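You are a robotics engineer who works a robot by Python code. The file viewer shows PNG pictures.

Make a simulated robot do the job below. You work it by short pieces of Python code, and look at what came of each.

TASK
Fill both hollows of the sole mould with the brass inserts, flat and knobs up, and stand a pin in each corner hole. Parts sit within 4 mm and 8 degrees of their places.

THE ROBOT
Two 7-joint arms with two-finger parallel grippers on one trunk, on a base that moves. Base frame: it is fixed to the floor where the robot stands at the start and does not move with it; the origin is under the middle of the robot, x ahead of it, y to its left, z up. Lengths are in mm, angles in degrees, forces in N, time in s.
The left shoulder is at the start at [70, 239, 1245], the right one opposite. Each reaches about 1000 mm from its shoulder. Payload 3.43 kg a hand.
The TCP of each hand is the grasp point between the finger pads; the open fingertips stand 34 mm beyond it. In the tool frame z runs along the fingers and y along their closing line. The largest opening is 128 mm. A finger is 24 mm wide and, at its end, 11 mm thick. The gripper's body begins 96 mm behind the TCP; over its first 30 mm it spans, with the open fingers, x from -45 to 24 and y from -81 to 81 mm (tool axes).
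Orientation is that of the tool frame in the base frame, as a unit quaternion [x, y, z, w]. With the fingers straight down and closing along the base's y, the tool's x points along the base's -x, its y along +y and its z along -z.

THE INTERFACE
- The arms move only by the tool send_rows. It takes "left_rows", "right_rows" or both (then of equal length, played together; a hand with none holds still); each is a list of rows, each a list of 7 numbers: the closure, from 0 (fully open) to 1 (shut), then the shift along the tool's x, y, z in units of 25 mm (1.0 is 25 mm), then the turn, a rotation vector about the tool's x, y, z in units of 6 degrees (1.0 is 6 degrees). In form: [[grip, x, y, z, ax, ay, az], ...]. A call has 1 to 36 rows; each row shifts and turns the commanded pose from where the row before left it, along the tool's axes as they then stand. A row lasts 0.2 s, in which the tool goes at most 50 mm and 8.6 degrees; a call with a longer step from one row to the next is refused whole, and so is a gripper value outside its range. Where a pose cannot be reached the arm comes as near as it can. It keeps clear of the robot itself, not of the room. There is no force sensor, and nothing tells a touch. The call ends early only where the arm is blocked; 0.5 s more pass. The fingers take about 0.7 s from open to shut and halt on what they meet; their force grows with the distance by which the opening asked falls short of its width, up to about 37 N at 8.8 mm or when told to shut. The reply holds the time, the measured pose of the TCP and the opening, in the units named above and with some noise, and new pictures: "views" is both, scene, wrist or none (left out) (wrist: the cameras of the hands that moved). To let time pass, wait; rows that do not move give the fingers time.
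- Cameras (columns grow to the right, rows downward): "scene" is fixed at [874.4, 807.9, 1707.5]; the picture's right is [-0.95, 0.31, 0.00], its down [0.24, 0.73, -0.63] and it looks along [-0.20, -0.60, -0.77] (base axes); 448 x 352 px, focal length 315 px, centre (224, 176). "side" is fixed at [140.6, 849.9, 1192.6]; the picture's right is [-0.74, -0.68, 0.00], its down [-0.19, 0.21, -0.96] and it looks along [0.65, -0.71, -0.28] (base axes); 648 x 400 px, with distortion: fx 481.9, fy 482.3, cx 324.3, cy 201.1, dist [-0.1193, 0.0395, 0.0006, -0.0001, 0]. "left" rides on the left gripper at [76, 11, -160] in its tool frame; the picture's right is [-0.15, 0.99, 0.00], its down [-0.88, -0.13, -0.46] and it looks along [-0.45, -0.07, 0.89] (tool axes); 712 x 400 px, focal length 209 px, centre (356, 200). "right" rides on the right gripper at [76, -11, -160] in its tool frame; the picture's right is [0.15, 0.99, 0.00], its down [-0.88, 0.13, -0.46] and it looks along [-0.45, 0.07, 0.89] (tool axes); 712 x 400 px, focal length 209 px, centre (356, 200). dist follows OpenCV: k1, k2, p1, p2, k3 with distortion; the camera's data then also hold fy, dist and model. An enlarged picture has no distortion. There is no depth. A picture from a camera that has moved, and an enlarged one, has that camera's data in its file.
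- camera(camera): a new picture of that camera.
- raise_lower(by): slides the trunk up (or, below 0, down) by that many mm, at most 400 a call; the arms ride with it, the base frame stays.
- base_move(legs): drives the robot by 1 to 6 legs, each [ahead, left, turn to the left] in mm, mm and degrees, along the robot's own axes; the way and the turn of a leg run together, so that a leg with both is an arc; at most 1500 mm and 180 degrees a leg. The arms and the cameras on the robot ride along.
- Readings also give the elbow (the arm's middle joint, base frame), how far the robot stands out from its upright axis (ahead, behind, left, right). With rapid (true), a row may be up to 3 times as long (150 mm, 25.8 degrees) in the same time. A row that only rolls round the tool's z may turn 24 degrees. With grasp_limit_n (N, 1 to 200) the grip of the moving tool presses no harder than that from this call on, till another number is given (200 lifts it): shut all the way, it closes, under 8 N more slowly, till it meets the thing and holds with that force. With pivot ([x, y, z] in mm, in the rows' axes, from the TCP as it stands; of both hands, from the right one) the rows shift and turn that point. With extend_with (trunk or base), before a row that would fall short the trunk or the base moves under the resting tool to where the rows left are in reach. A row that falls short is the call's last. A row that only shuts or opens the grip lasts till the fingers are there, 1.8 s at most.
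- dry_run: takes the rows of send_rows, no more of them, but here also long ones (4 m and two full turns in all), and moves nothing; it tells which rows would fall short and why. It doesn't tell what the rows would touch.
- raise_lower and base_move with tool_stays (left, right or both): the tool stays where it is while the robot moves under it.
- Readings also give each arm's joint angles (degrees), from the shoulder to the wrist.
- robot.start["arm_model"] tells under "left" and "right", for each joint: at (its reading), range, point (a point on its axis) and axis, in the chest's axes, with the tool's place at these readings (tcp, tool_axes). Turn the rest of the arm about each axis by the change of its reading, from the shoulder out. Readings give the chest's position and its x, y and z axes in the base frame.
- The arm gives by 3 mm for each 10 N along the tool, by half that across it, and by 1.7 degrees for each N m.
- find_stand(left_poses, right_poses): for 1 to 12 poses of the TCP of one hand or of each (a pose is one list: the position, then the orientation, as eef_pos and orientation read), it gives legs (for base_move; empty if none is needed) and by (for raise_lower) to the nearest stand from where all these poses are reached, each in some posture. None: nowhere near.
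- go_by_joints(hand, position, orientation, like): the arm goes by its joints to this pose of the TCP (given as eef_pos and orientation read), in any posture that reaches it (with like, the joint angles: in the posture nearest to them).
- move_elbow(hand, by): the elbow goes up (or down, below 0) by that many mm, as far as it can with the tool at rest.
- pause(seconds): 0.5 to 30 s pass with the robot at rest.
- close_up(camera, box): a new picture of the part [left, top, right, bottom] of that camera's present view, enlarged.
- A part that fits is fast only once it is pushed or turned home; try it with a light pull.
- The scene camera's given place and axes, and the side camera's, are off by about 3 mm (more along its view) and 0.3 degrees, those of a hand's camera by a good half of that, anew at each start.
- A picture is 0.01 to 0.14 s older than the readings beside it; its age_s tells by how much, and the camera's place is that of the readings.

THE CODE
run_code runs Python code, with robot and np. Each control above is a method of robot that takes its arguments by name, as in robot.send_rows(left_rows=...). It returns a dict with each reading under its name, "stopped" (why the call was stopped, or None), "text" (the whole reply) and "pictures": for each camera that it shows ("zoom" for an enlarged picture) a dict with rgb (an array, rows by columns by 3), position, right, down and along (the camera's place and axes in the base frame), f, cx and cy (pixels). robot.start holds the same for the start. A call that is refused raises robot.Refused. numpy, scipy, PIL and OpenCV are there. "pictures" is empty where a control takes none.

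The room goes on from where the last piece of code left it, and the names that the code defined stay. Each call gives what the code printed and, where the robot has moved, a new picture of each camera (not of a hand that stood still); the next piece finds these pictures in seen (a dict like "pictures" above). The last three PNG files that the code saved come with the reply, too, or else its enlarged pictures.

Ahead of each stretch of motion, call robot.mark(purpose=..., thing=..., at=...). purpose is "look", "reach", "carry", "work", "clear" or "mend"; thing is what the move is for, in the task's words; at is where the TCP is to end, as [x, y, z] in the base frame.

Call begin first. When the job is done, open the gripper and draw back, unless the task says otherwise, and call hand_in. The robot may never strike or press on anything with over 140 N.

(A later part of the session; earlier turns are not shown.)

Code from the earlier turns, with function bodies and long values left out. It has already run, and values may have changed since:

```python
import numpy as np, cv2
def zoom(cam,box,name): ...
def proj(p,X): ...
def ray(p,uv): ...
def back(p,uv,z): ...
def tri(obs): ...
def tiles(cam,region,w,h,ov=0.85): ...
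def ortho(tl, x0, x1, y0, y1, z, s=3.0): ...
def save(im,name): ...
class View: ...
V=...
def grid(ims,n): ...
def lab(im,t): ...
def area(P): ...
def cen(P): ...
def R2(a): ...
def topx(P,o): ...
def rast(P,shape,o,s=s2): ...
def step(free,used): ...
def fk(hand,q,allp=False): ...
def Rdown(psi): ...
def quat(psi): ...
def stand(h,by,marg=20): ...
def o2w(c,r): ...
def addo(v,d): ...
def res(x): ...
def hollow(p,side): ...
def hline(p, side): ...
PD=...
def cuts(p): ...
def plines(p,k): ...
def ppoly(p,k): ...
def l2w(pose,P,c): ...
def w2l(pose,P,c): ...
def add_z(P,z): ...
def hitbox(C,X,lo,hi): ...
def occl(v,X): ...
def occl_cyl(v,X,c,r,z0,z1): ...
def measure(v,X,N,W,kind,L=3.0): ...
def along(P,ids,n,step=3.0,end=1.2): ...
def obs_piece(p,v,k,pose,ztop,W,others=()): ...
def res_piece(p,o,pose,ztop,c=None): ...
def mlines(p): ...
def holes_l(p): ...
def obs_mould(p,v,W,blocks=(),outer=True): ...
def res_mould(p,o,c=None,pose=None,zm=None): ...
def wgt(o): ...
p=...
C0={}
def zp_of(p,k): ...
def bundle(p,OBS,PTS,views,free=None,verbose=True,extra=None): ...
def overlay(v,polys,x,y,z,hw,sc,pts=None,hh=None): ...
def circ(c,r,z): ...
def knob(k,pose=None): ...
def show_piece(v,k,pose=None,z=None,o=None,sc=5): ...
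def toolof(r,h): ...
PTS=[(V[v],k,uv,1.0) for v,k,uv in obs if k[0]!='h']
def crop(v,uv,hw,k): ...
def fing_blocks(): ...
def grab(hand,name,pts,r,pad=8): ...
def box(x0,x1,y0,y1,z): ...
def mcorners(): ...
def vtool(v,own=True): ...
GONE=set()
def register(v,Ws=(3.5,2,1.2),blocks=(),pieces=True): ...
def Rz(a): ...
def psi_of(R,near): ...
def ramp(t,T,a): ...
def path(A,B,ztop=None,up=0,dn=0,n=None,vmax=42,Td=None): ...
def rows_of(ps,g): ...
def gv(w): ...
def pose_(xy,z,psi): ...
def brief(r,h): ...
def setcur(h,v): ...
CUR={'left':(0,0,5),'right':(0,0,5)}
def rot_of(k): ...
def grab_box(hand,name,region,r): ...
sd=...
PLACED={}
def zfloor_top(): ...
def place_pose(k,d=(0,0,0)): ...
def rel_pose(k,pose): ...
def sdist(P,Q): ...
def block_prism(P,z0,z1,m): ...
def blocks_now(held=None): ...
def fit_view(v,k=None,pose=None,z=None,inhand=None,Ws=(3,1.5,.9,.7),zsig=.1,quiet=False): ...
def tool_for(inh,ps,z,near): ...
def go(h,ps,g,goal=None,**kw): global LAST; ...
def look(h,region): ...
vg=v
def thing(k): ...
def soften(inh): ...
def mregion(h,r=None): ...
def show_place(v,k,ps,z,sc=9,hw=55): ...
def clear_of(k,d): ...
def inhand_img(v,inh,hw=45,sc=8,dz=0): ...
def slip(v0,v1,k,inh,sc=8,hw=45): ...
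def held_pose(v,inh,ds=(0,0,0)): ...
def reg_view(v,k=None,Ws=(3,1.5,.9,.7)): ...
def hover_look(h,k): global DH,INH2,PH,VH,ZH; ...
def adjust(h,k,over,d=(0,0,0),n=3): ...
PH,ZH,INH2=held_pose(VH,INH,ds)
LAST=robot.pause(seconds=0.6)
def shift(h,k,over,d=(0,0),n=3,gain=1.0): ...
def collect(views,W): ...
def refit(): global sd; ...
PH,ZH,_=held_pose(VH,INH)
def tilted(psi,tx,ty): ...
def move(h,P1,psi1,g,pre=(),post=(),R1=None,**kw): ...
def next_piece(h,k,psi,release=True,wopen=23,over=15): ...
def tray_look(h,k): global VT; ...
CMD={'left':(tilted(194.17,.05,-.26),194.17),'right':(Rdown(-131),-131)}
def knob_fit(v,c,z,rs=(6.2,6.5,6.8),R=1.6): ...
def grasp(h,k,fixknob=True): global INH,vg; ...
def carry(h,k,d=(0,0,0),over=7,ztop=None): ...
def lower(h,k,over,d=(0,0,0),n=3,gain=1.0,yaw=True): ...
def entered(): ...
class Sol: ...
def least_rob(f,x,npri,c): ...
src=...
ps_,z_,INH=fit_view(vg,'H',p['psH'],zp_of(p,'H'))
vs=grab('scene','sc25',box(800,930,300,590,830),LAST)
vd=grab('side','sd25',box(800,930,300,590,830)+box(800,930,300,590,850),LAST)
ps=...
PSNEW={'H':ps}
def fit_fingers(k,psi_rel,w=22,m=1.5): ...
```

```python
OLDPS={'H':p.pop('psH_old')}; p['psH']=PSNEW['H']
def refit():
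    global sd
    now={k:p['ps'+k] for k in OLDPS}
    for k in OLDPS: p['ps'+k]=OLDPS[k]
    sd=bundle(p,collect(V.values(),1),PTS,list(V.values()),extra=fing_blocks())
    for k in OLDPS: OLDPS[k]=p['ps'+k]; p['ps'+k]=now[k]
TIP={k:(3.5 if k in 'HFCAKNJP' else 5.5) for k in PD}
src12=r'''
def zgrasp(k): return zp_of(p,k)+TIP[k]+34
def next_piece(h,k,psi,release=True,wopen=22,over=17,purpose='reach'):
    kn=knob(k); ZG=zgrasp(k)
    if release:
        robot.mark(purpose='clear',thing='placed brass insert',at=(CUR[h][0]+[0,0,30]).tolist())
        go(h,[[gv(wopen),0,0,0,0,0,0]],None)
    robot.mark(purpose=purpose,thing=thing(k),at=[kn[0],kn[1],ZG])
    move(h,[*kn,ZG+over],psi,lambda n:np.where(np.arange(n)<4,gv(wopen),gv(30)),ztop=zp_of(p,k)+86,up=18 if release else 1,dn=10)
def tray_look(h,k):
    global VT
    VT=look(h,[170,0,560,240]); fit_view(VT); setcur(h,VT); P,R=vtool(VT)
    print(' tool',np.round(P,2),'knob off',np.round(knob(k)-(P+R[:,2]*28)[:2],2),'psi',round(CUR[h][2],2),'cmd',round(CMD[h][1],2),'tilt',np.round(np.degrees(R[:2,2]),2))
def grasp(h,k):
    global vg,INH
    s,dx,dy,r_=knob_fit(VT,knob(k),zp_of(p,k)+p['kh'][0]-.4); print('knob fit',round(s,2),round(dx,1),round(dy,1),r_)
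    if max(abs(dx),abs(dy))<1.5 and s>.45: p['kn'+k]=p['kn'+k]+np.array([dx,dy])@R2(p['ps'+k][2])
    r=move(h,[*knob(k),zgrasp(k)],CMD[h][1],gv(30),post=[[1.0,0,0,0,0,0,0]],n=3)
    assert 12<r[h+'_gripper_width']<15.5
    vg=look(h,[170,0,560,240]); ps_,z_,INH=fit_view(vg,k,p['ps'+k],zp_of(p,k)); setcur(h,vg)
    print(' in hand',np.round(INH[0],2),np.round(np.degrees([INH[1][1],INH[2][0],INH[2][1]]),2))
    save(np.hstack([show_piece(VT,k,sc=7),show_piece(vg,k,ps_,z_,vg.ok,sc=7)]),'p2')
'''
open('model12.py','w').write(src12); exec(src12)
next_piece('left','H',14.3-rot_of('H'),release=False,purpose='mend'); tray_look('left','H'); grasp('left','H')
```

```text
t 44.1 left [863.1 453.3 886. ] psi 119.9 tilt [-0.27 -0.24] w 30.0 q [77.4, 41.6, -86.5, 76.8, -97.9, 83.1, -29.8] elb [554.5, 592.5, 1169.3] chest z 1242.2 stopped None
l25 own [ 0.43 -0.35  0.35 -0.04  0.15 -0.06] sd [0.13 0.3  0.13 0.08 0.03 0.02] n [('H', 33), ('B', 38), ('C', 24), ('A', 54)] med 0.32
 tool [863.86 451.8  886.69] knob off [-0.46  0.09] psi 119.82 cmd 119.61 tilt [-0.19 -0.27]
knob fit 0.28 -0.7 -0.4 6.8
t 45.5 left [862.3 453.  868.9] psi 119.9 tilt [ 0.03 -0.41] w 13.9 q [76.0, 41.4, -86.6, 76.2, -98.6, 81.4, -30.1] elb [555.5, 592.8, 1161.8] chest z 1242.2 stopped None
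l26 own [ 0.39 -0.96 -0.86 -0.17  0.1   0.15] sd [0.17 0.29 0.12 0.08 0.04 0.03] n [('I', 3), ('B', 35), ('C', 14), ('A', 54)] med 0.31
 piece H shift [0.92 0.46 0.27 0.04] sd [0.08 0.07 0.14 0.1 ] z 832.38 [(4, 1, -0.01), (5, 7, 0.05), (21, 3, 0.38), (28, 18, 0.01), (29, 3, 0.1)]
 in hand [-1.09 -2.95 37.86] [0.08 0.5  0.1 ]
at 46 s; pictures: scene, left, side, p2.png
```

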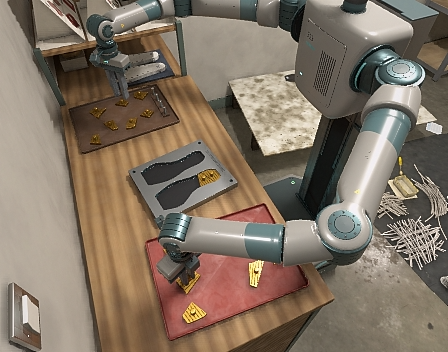

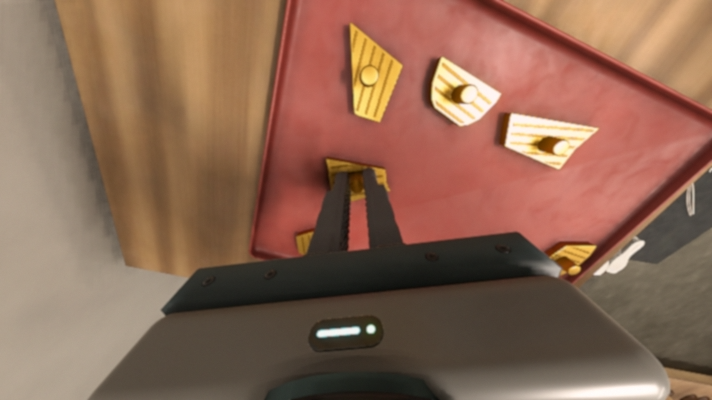

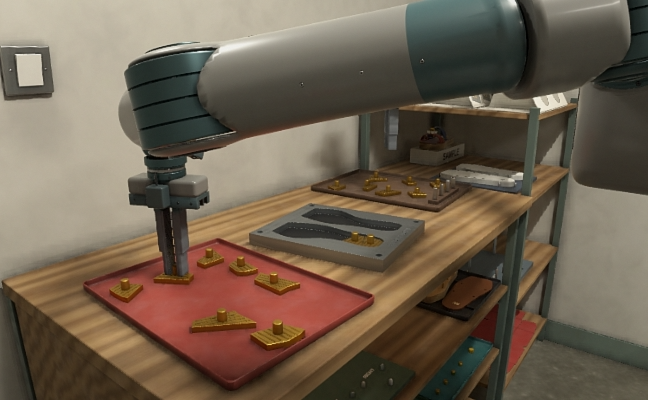

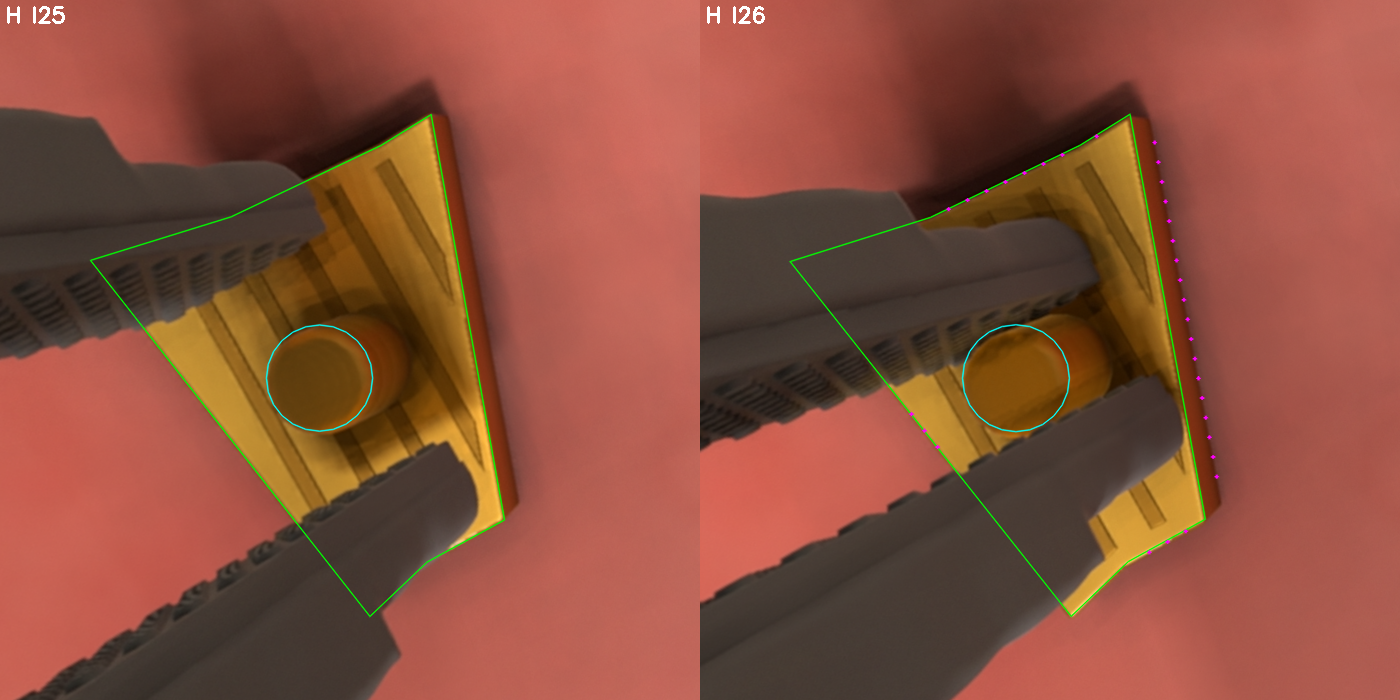

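```python
robot.mark(purpose='carry',thing=thing('H'),at=[*map(float,place_pose('H',np.zeros(3))[:2]),880.])
move('left',CUR['left'][0]+[0,0,8],CMD['left'][1],1.0,n=3)
v=look('left',[290,140,408,206]); print(slip(vg,v,'H',INH)[:2]); save(slip(vg,v,'H',INH)[2],'p1')
```

```text
t 46.5 left [862.6 452.1 875.7] psi 119.84 tilt [ 0.08 -0.31] w 13.9 q [76.6, 41.7, -86.5, 77.0, -98.5, 81.9, -29.7] elb [553.8, 592.7, 1165.0] chest z 1242.2 stopped None
(array([ 0.0128014 , -0.01261001,  0.02857493]), np.float64(0.9490777850151062))
at 46 s; pictures: scene, left, side
```

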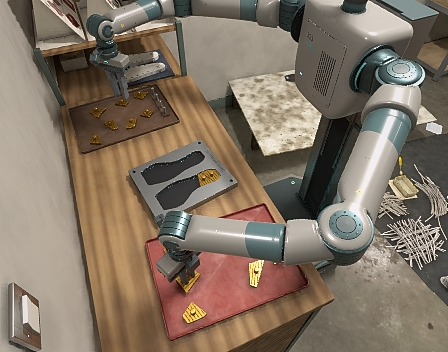

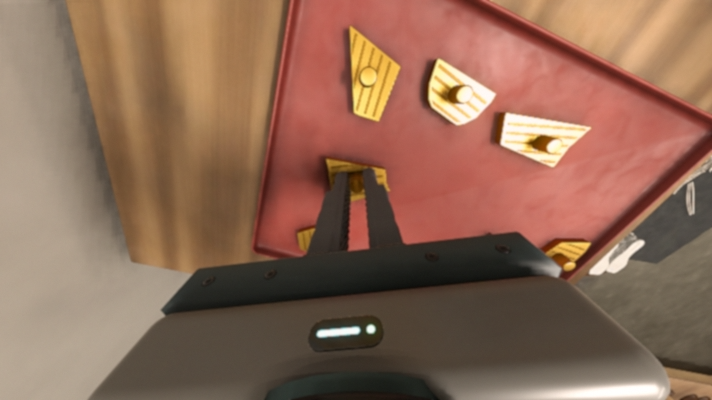

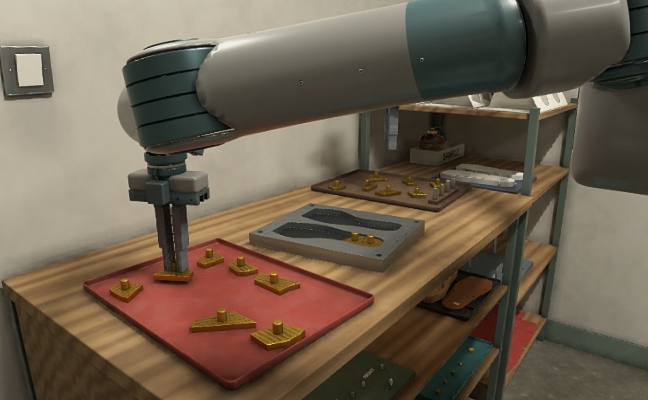

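```python
def carry(h,k,d=(0,0,0),over=7):
    ph,zh,_=held_pose(vg,INH); tp=place_pose(k,np.array(d,float)); da=(tp[2]-ph[2]+180)%360-180
    P0=vtool(vg)[0]; off=np.array([ph[0],ph[1],zh])-P0; done=CUR[h][0][2]-P0[2]
    P1=np.array([tp[0],tp[1],p['zm'][0]+over+p['th'][0]])-Rz(da)@off
    robot.mark(purpose='carry',thing=thing(k),at=(P1-[0,0,over+14]).tolist())
    GONE.add(k); r=move(h,P1,CMD[h][1]+da,1.0,ztop=P0[2]+56,up=31-done,dn=12)
    assert r[h+'_gripper_width']>12,'lost'
carry('left','H'); hover_look('left','H')
```

```text
t 51.3 left [755.2 127.1 900.4] psi 14.14 tilt [-0.11 -0.01] w 13.9 q [79.7, 18.7, -92.5, 100.1, -101.0, 86.0, -88.8] elb [641.5, 446.3, 1170.1] chest z 1244.0 stopped None
l28 own [-0.56 -2.04 -0.16 -0.02  0.01  0.05] sd [0.11 0.14 0.06 0.03 0.02 0.02] n [('m', 170)] med 0.16
 slip [-0.12  0.15 -0.22] 0.53 off place [-0.25  0.53 -0.27] bottom over rim 6.75 {'wall': 0.47, 'D': 0.44} tool [755.59 127.32 900.83] tilt [-0.5 -0.2]
at 51 s; pictures: scene, left, side, p1.png
```

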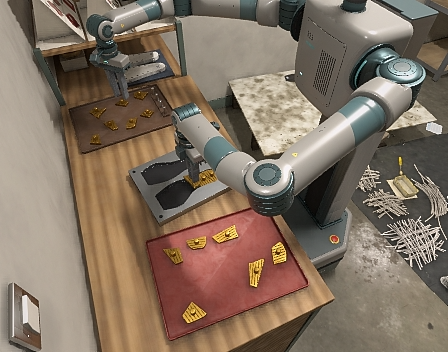

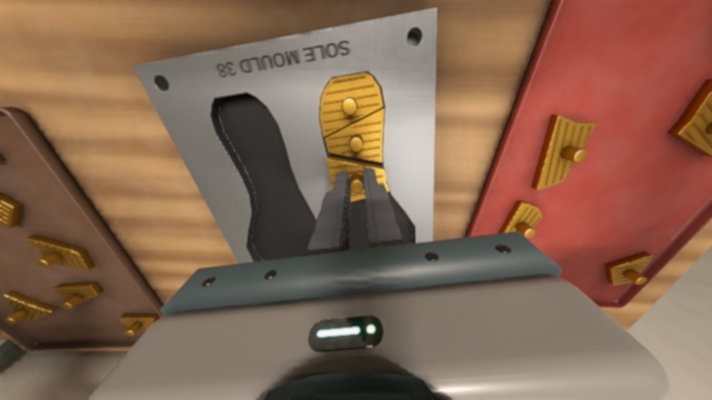

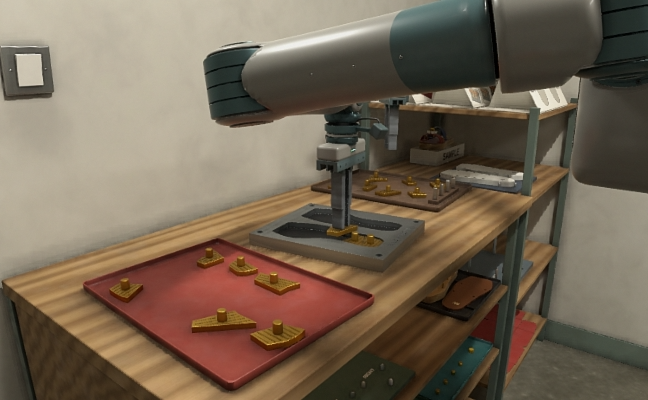

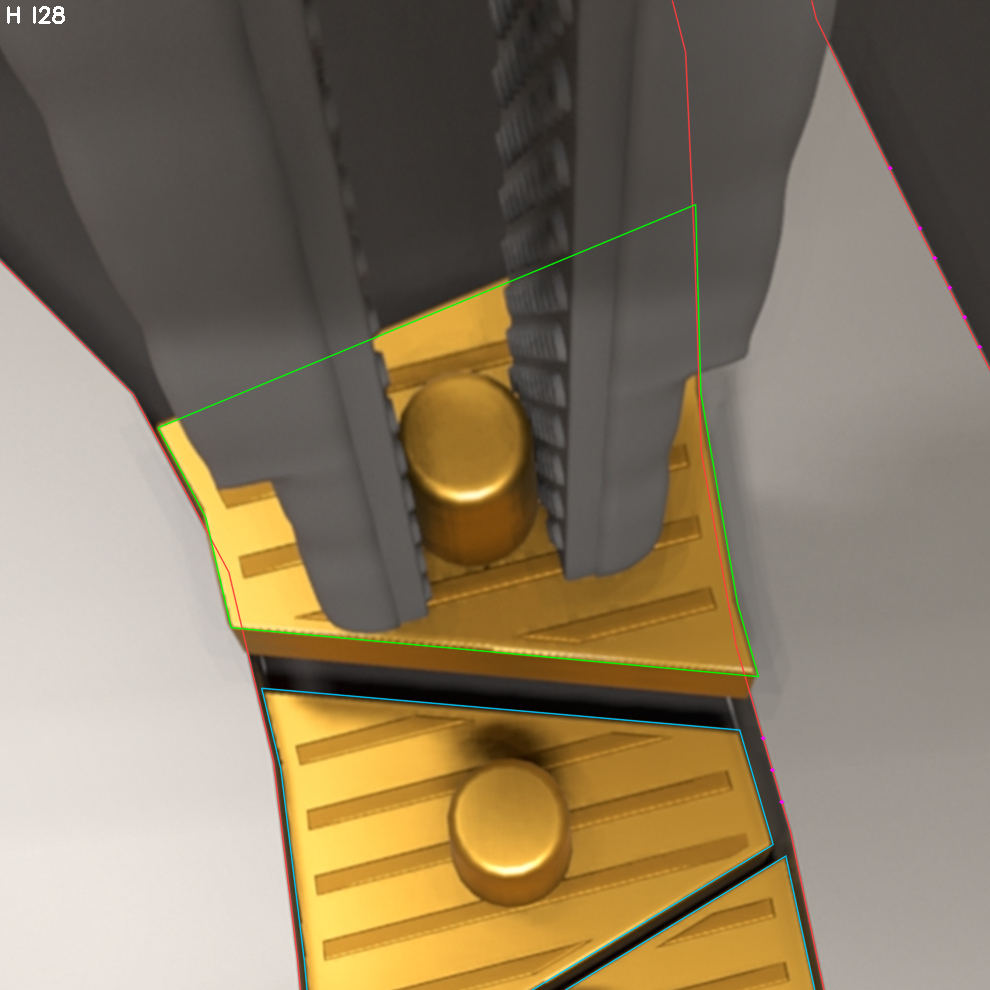

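```python
src13=r'''
def hover_look(h,k):
    global VH,PH,ZH,INH2,DH
    VH=look(h,mregion(h)); reg_view(VH,k)
    ds,cc,im=slip(vg,VH,k,INH); use=ds if (abs(ds).max()>.35 and cc>.4) else np.zeros(3)
    PH,ZH,INH2=held_pose(VH,INH,use); setcur(h,VH)
    DH=rel_pose(k,PH); P,R=vtool(VH)
    print(' slip',np.round(ds,2),round(cc,2),'off place',np.round(DH,2),'bottom over rim',round(depth(),2),clear_of(k,DH),'tool tilt',np.round(np.degrees(R[:2,2]),2))
    save(show_place(VH,k,PH,ZH),'p1'); return DH
def depth(): return ZH-p['th'][0]-p['zm'][0]
def lower(h,k,over,d=(0,0,0),n=3,gain=1.0,yaw=True,late=False):
    e=(np.array(d,float)-DH)*gain; dx=R2(p['mp'][2])@e[:2]; P,R,a=CUR[h]; da=e[2] if yaw and abs(e[2])>.3 else 0
    off=np.array([PH[0],PH[1],ZH])-P
    P1=P+[dx[0],dx[1],p['zm'][0]+over+p['th'][0]-ZH]+off-Rz(da)@off; R1=Rz(da)@CMD[h][0]; B=(P1,R1,CMD[h][1]+da)
    ps=path((P,*CMD[h]),B,n=n)
    for i in range(1,len(ps)):
        f=np.clip((i-1)/(n-2),0,1) if late else 1
        ps[i]=(np.array([*(P+(P1-P)*f)[:2],ps[i][0][2]]),R1)
    r=go(h,rows_of(ps,1.0),None,B); CMD[h]=(R1,B[2]); hover_look(h,k); print(' asked',np.round(P1-P,2),round(da,2),'error',np.round(CUR[h][0]-P1,2))
'''
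open('model13.py','w').write(src13); exec(src13)
PH,ZH,INH2=held_pose(VH,INH); DH=rel_pose('H',PH); print(DH)
lower('left','H',-2,d=(.9,0,0))
if depth()<-1 and clear_of('H',DH)['D']>.6: lower('left','H',-14.4,d=(-.1,0,0),n=4,yaw=False,late=True)
```

```text
[-0.13863896  0.38219675 -0.0439879 ]
t 52.3 left [756.9 127.1 892. ] psi 14.14 tilt [0. 0.] w 13.9 q [79.1, 18.7, -92.9, 99.8, -101.6, 85.5, -89.1] elb [642.3, 448.2, 1162.9] chest z 1244.0 stopped None
l29 own [ 0.39 -1.72  0.62 -0.01 -0.05 -0.08] sd [0.1  0.12 0.06 0.03 0.02 0.01] n [('m', 173)] med 0.16
 slip [-0.11  0.07 -0.22] 0.55 off place [ 0.17  0.87 -0.05] bottom over rim -0.88 {'wall': 0.15, 'D': 0.84} tool tilt [0.01 0.1 ]
 asked [ 1.1  -0.11 -8.75] 0 error [-0.93  0.67  1.11]
at 52 s; pictures: scene, left, side, p1.png
```

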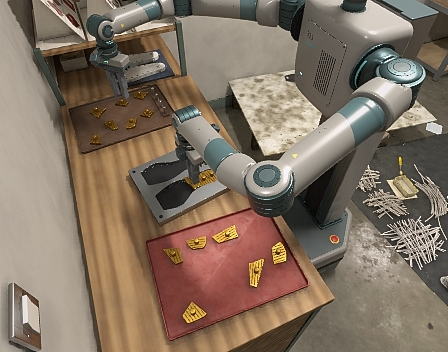

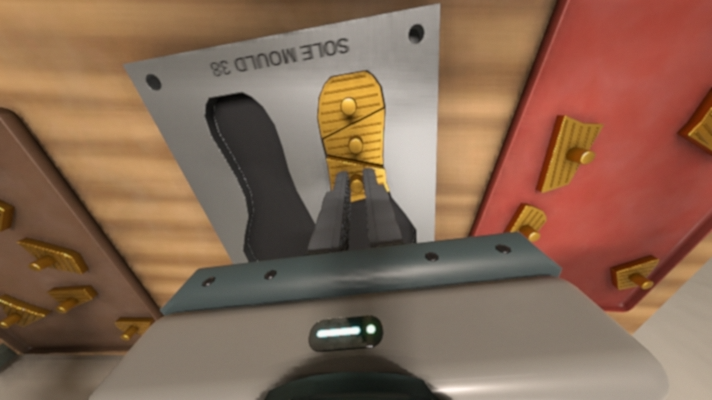

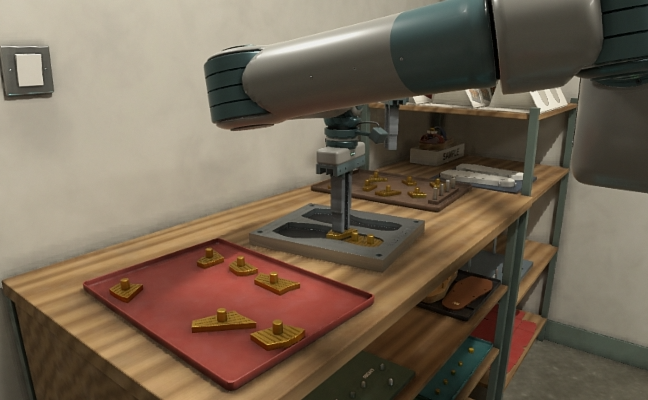

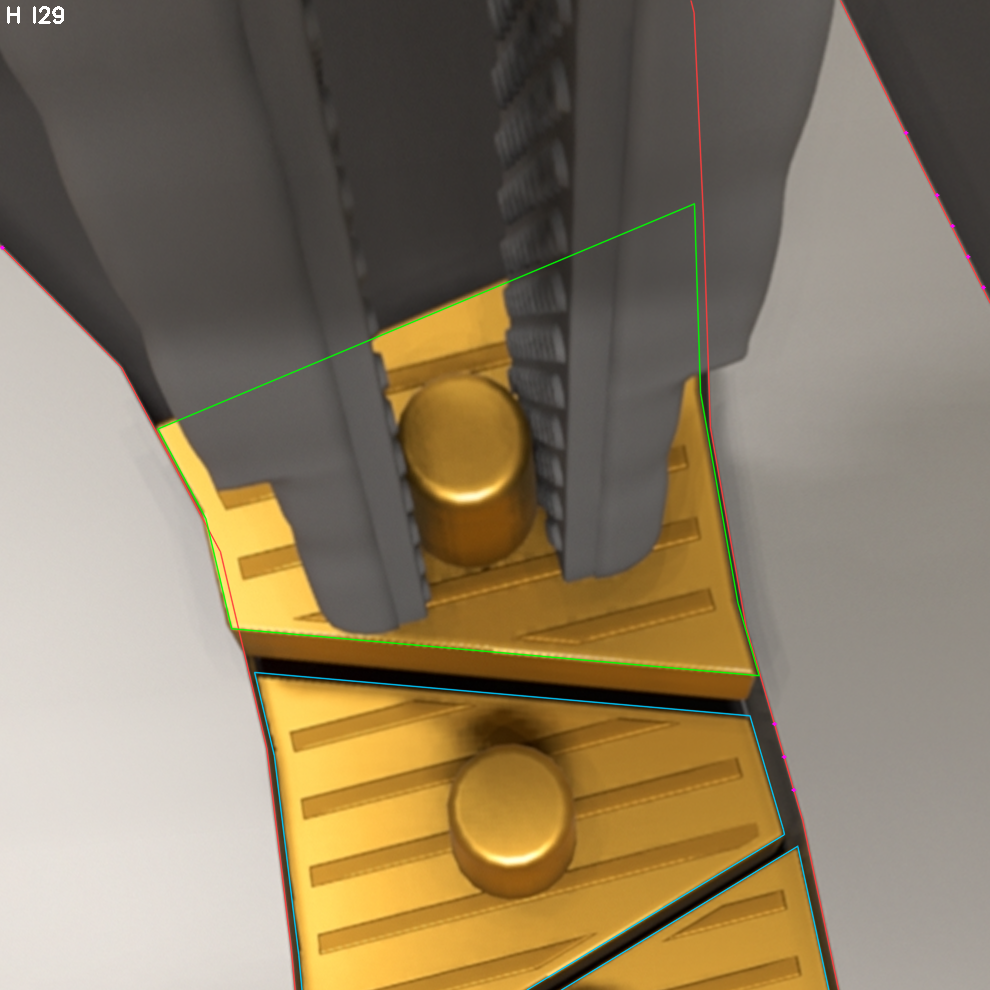

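```python
def side_check(k,ps,z,name='p2',cam='side',hw=130):
    global VS
    c=np.array([ps[0],ps[1],z]); VS=grab(cam,'s',[c+d for d in([45,45,-15],[-45,45,-15],[45,-45,15],[-45,-45,15])],LAST,pad=2)
    Pw=l2w(ps,ppoly(p,k)[0],C0[k]); im,f=crop(VS,VS.proj(c),hw,3.5); raw=im.copy()
    for L,col in((add_z(Pw,z),(0,255,0)),(add_z(Pw,z-10),(0,255,0)),(add_z(l2w(p['mp'],hollow(p,PD[k][0]),0),p['zm'][0]),(255,0,0))):
        cv2.polylines(im,[np.round(f(VS.proj(L))*16).astype('i4')],True,col,1,cv2.LINE_AA,4)
    h_=im.shape[0]; save(np.hstack([raw,im])[h_//4:3*h_//4],name)
side_check('H',PH,ZH)
```

```text
at 52 s; pictures: p2.png
```

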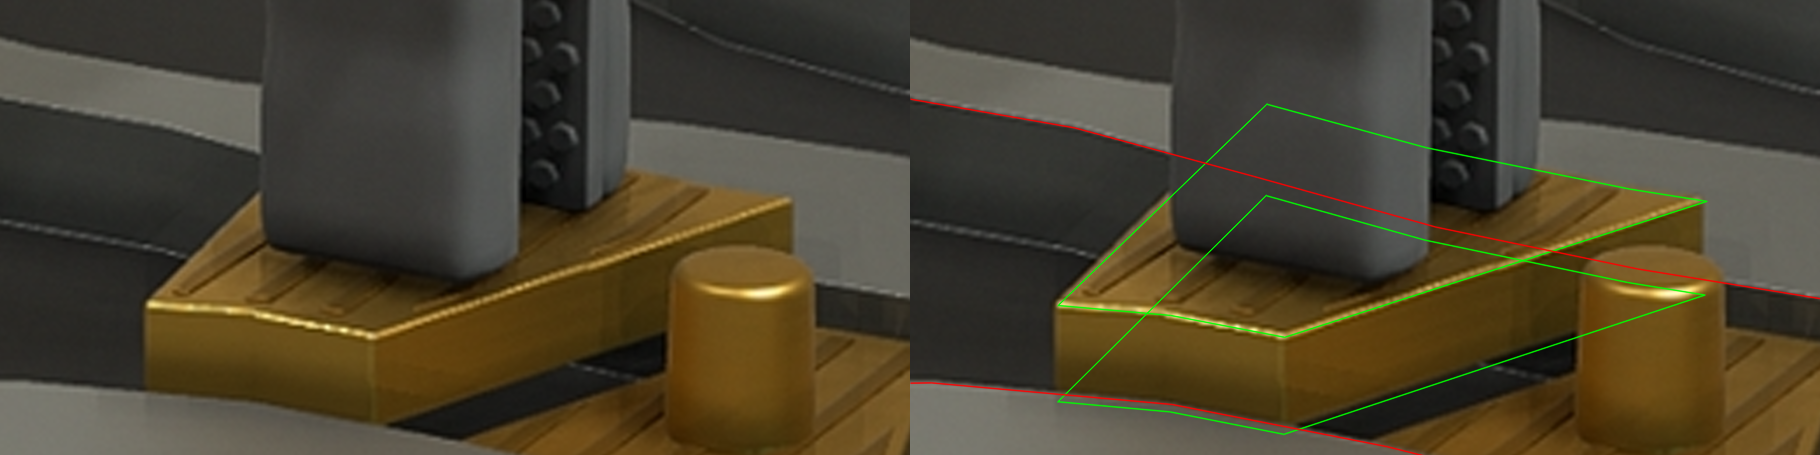

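```python
lower('left','H',-3,d=(.6,0,0))
```

```text
t 53.2 left [758.6 125.9 889.6] psi 14.14 tilt [-0.11 -0.01] w 13.9 q [78.9, 18.5, -93.0, 99.2, -101.8, 85.3, -89.3] elb [641.6, 446.4, 1163.9] chest z 1244.0 stopped None
l30 own [ 0.13 -1.49  0.05 -0.03 -0.05 -0.14] sd [0.1  0.12 0.06 0.03 0.02 0.01] n [('m', 173)] med 0.19
 slip [-0.11  0.14 -0.21] 0.54 off place [ 1.45 -0.29 -0.01] bottom over rim -3.98 {'wall': 0.7, 'D': 2.45} tool tilt [0.   0.13]
 asked [ 0.63 -0.73 -2.12] 0 error [ 0.9  -0.09 -0.98]
at 53 s; pictures: scene, left, side, p1.png
```

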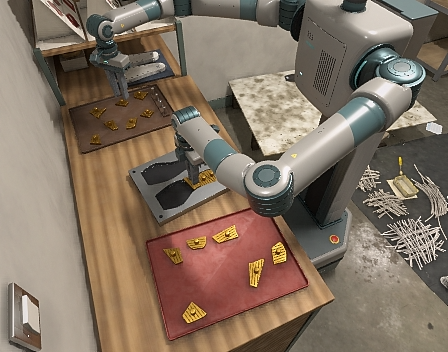

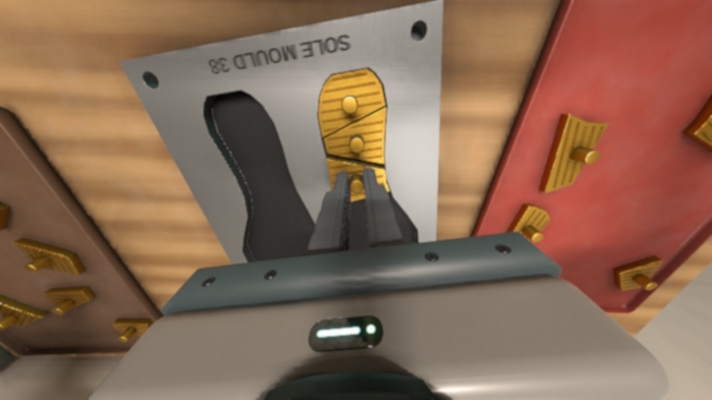

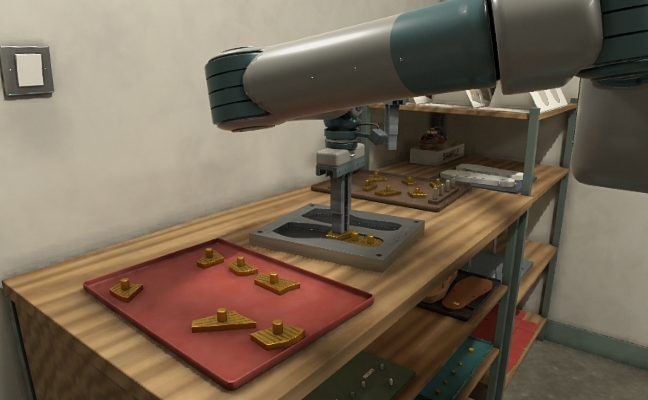

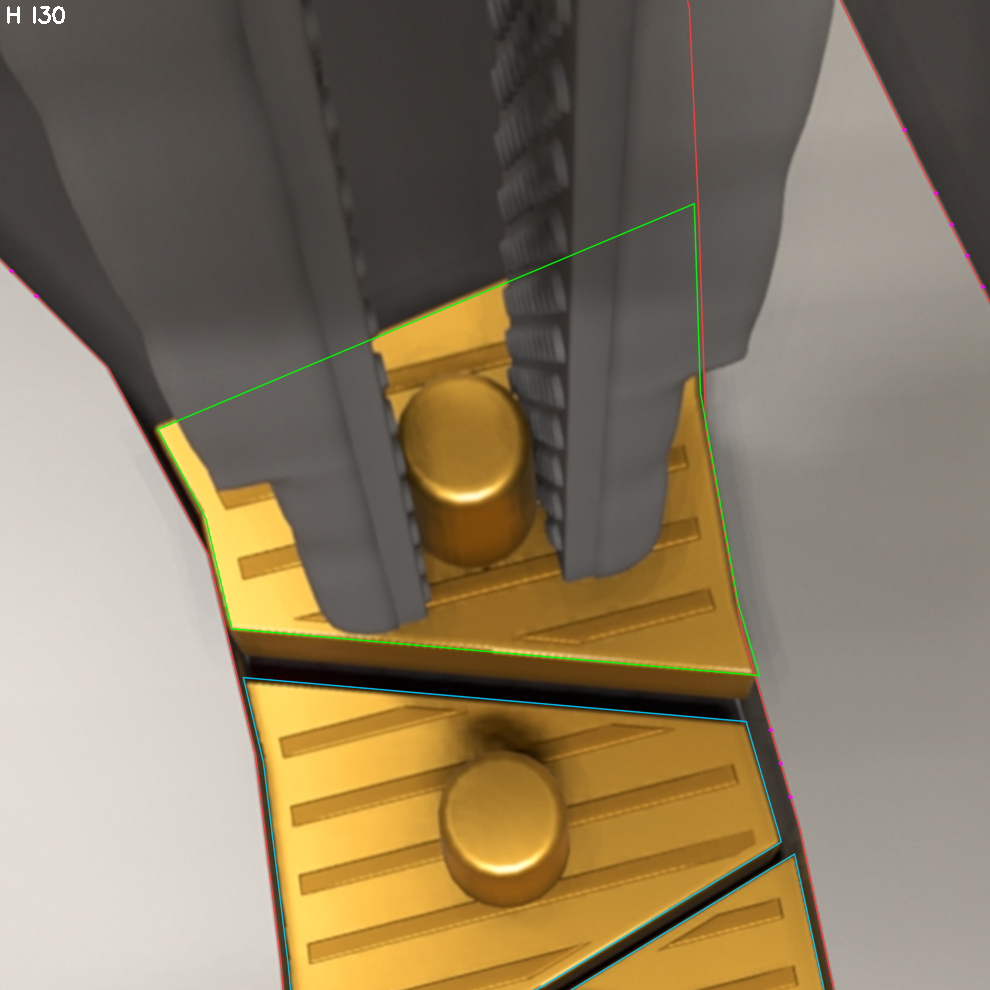

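```python
lower('left','H',-15,d=(-.3,0,0),n=4,yaw=False,late=True)
```

```text
t 54.3 left [756.5 126.7 879.7] psi 14.14 tilt [0. 0.] w 13.9 q [78.1, 18.4, -93.5, 99.0, -102.7, 84.6, -89.2] elb [641.9, 442.8, 1155.6] chest z 1244.1 stopped None
l31 own [ 0.14 -1.97 -2.17 -0.03 -0.08  0.09] sd [0.1  0.12 0.06 0.03 0.02 0.01] n [('m', 161)] med 0.22
 slip [-0.11  0.2  -0.25] 0.49 off place [-0.09 -0.56 -0.02] bottom over rim -14.28 {'wall': 0.45, 'D': 1.09} tool tilt [0.03 0.1 ]
 asked [ -1.77  -0.15 -11.02] 0 error [ 0.32 -0.47  0.71]
at 54 s; pictures: scene, left, side, p1.png
```

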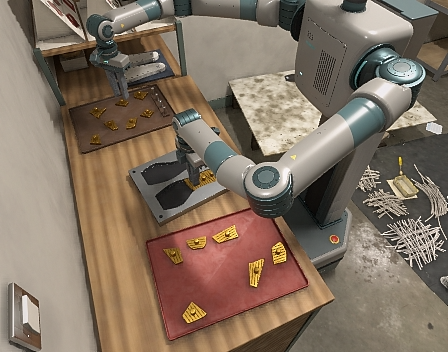

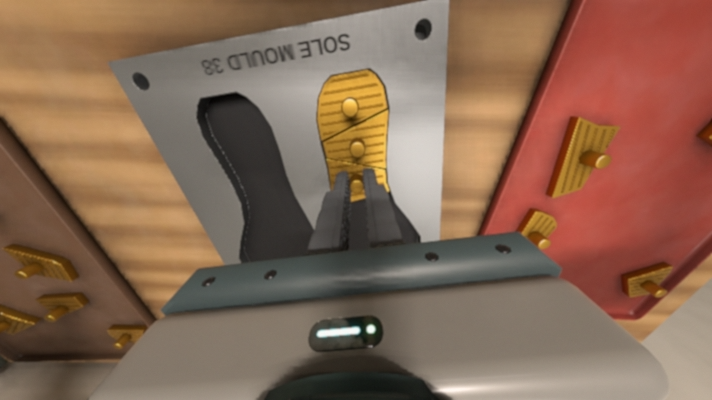

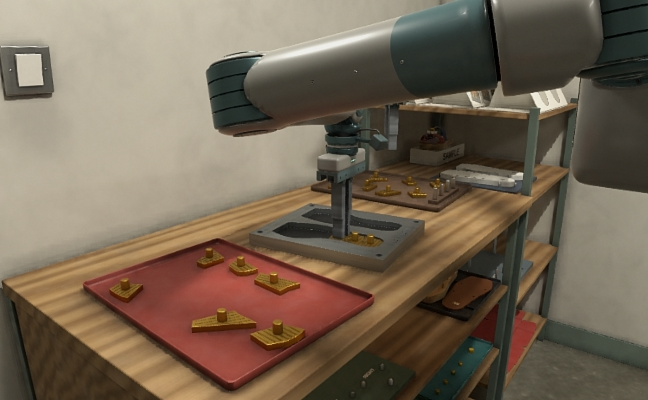

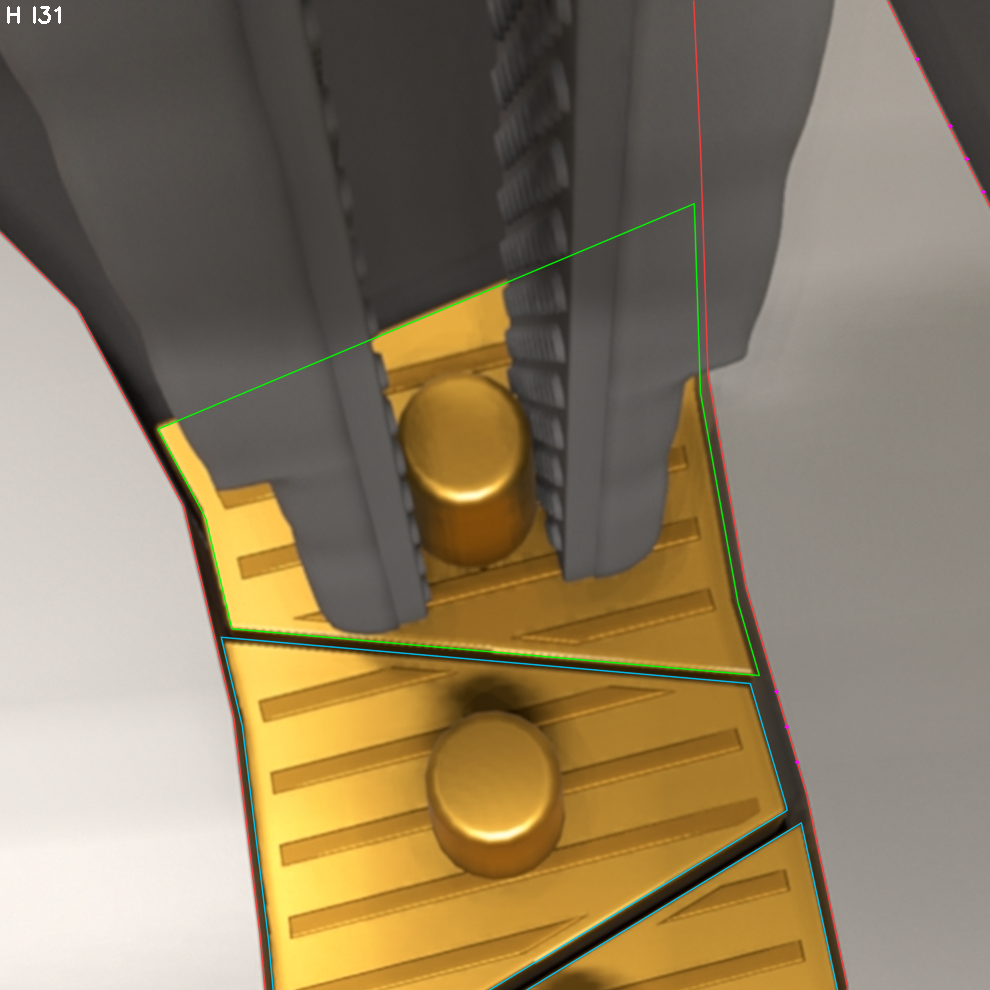

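```python
PLACED['H']=DH.copy(); V[VH.name]=VH
def best_entry(k,lim=2.5,neigh=True):
    best=None
    for dx in np.arange(-lim,lim+.01,.25):
        for dy in np.arange(-lim,lim+.01,.25):
            c=clear_of(k,np.array([dx,dy,0])); s=min(min(c.values()) if neigh else c['wall'],1.8)-.06*np.hypot(dx,dy)
            if best is None or s>best[0]: best=(s,dx,dy,c)
    print('entry',k,best); return np.array([best[1],best[2],0])
DE=best_entry('F',3.5)
next_piece('left','F',14.3-rot_of('F')); tray_look('left','F'); grasp('left','F')
```

```text
entry F (np.float64(1.53), np.float64(3.5), np.float64(0.0), {'wall': 1.74, 'H': 4.6})
t 54.9 left [756.3 126.3 878.4] psi 14.14 tilt [-0.11 -0.01] w 22.1 q [78.0, 18.3, -93.6, 98.8, -102.7, 84.6, -89.4] elb [641.9, 442.8, 1155.6] chest z 1244.0 stopped None
t 60.8 left [672.3 490.7 884. ] psi 154.12 tilt [ 0. -0.] w 29.8 q [69.7, 65.5, -84.1, 114.0, -103.0, 81.9, 18.1] elb [405.2, 698.6, 1176.2] chest z 1244.3 stopped None
l32 own [-0.65 -1.13 -0.13 -0.06 -0.03 -0.12] sd [0.18 0.2  0.11 0.05 0.04 0.02] n [('F', 35), ('I', 17), ('C', 55), ('E', 14)] med 0.28
 tool [673.44 490.64 884.84] knob off [-1.14  1.35] psi 154.07 cmd 153.92 tilt [-0.04 -0.  ]
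knob fit 0.76 -0.4 0.1 6.2
t 62.3 left [669.3 493.1 871.3] psi 154.12 tilt [0.03 0.11] w 13.8 q [68.3, 65.5, -84.5, 113.3, -104.2, 80.4, 17.7] elb [403.3, 698.8, 1172.0] chest z 1244.3 stopped None
l33 own [ 0.47 -1.17  0.09 -0.11 -0.04 -0.04] sd [0.19 0.25 0.11 0.06 0.04 0.03] n [('I', 7), ('C', 50), ('E', 15)] med 0.19
 piece F shift [ 0.07  0.69 -0.13 -0.01] sd [0.1  0.07 0.09 0.1 ] z 832.33 [(7, 4, 0.04), (19, 8, 0.04), (20, 3, -0.2), (28, 20, -0.02), (29, 5, -0.06)]
 in hand [ 3.79 -0.22 38.26] [-0.24 -0.01 -0.01]
at 62 s; pictures: scene, left, side, p2.png
```

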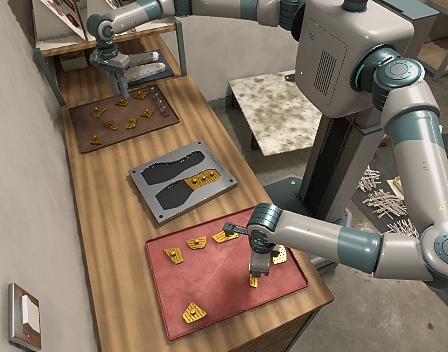

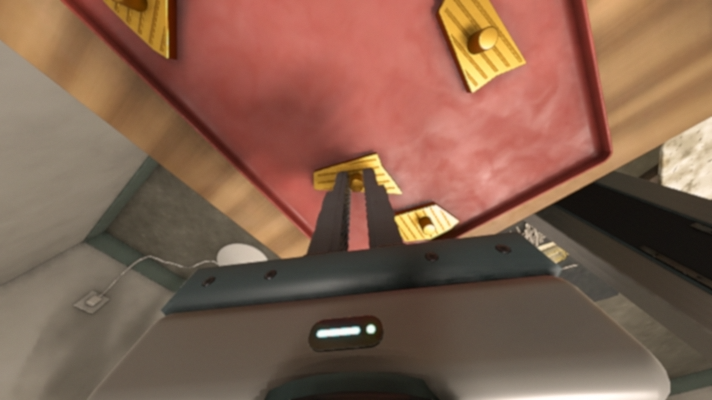

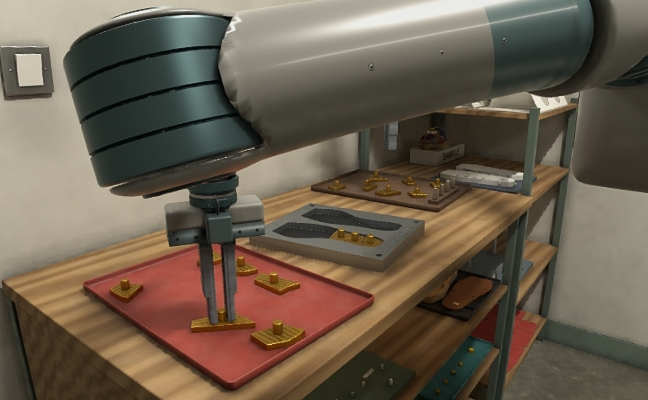

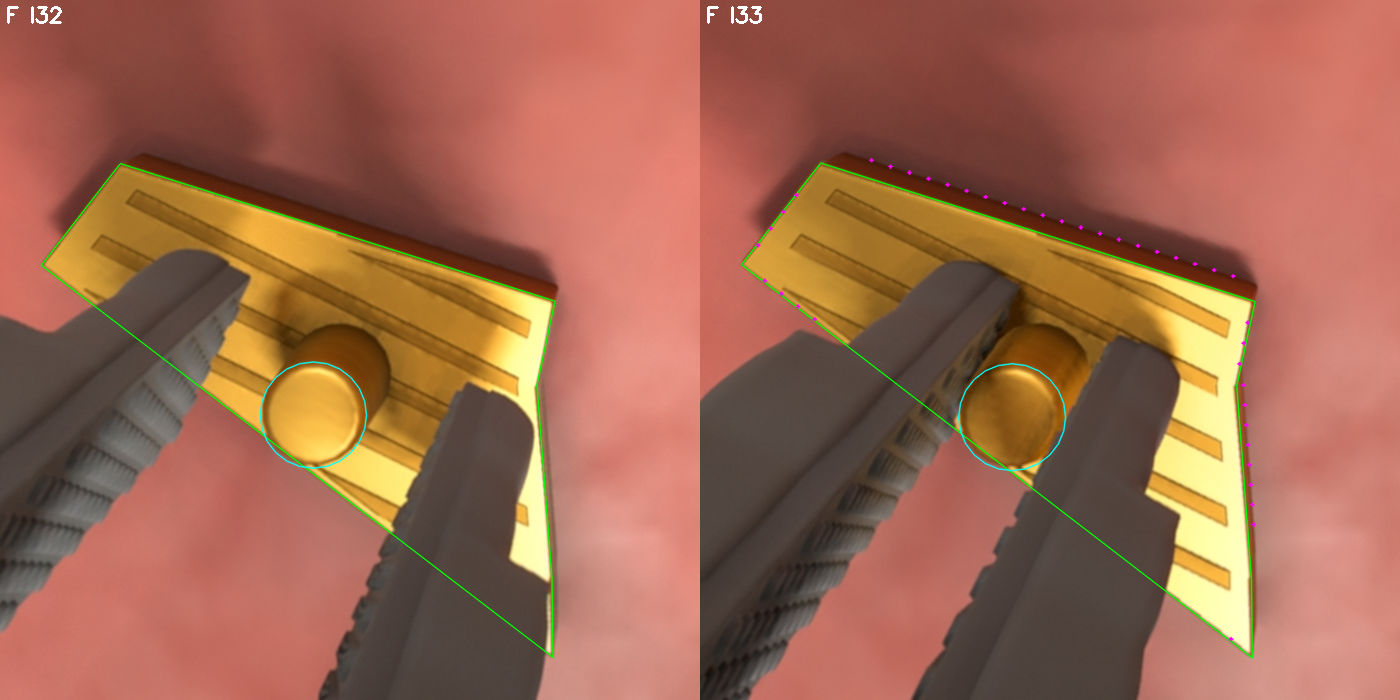

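```python
carry('left','F',d=DE); hover_look('left','F')
```

```text
t 68.3 left [796.  147.3 901.4] psi 14.59 tilt [0. 0.] w 13.8 q [79.7, 19.2, -91.0, 93.0, -100.3, 86.0, -96.2] elb [642.3, 449.4, 1171.8] chest z 1243.6 stopped None
l34 own [-0.81 -1.07 -0.17 -0.06 -0.13 -0.08] sd [0.11 0.13 0.07 0.02 0.02 0.02] n [('m', 173)] med 0.17
 slip [-0.12 -0.03 -0.07] 0.66 off place [ 3.18  0.91 -0.06] bottom over rim 7.79 {'wall': 0.9, 'H': 4.39} tool tilt [-0.    0.02]
at 68 s; pictures: scene, left, side, p1.png
```

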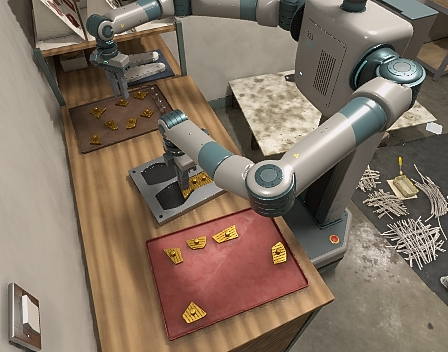

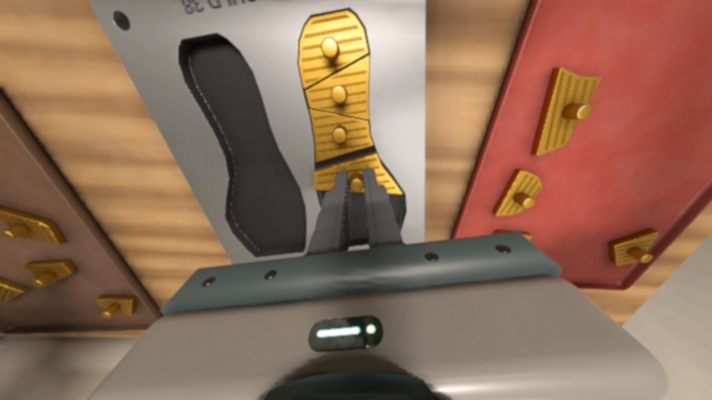

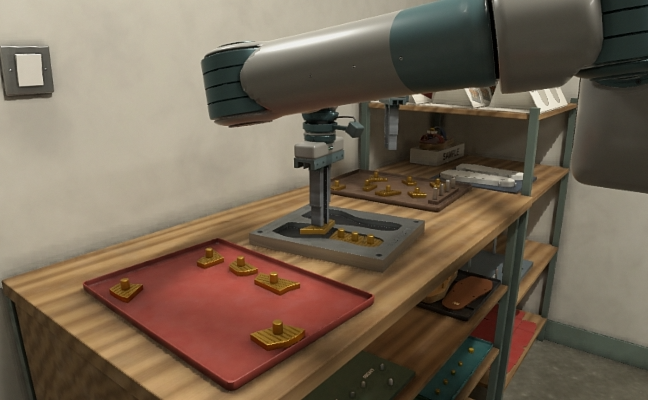

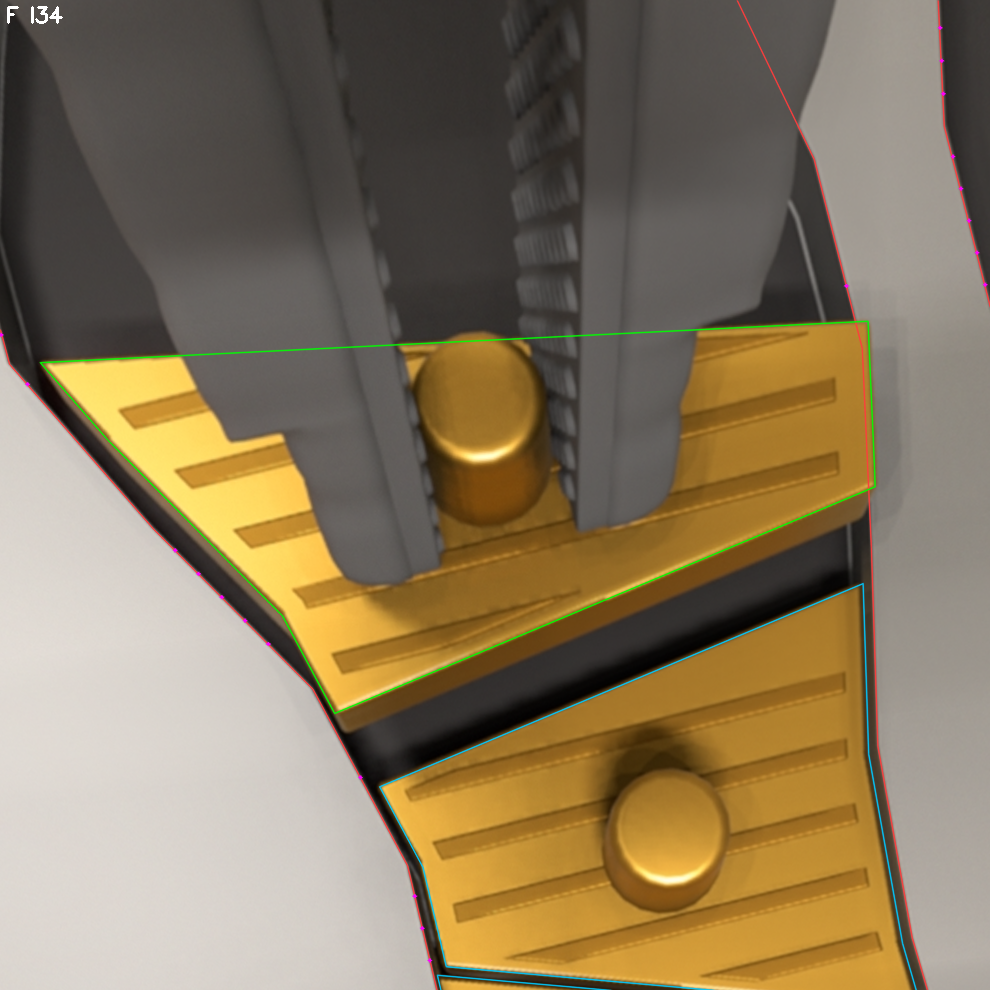

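```python
lower('left','F',-5.5,d=(3,0,0))
if depth()<-4: lower('left','F',-14.6,d=(-.5,0,0),n=3,yaw=False)
```

```text
t 69.4 left [797.  147.2 887.9] psi 14.7 tilt [0. 0.] w 13.8 q [78.7, 19.0, -91.6, 92.5, -101.2, 85.1, -96.4] elb [641.2, 448.9, 1161.0] chest z 1243.6 stopped None
l35 own [ 0.16 -0.84 -0.62 -0.02 -0.07 -0.14] sd [0.1  0.13 0.07 0.02 0.02 0.02] n [('m', 166)] med 0.2
 slip [-0.12 -0.03 -0.08] 0.66 off place [ 2.8   0.78 -0.02] bottom over rim -5.84 {'wall': 0.94, 'H': 4.03} tool tilt [-0.04  0.02]
 asked [  0.05  -0.92 -13.29] 0 error [-0.36  0.71 -0.34]
t 70.3 left [793.9 145.4 879.8] psi 14.7 tilt [0. 0.] w 13.8 q [78.0, 18.8, -92.0, 92.6, -101.9, 84.6, -96.0] elb [641.2, 447.1, 1156.2] chest z 1243.6 stopped None
l36 own [ 0.22 -1.17 -1.28 -0.03 -0.01 -0.03] sd [0.1  0.12 0.06 0.02 0.02 0.02] n [('m', 163)] med 0.2
 slip [-0.14 -0.03 -0.04] 0.66 off place [-0.48 -0.61 -0.03] bottom over rim -13.95 {'wall': 0.33, 'H': 0.56} tool tilt [0.01 0.03]
 asked [-3.01 -1.57 -8.76] 0 error [ 0.14 -0.6   0.66]
at 70 s; pictures: scene, left, side, p1.png
```

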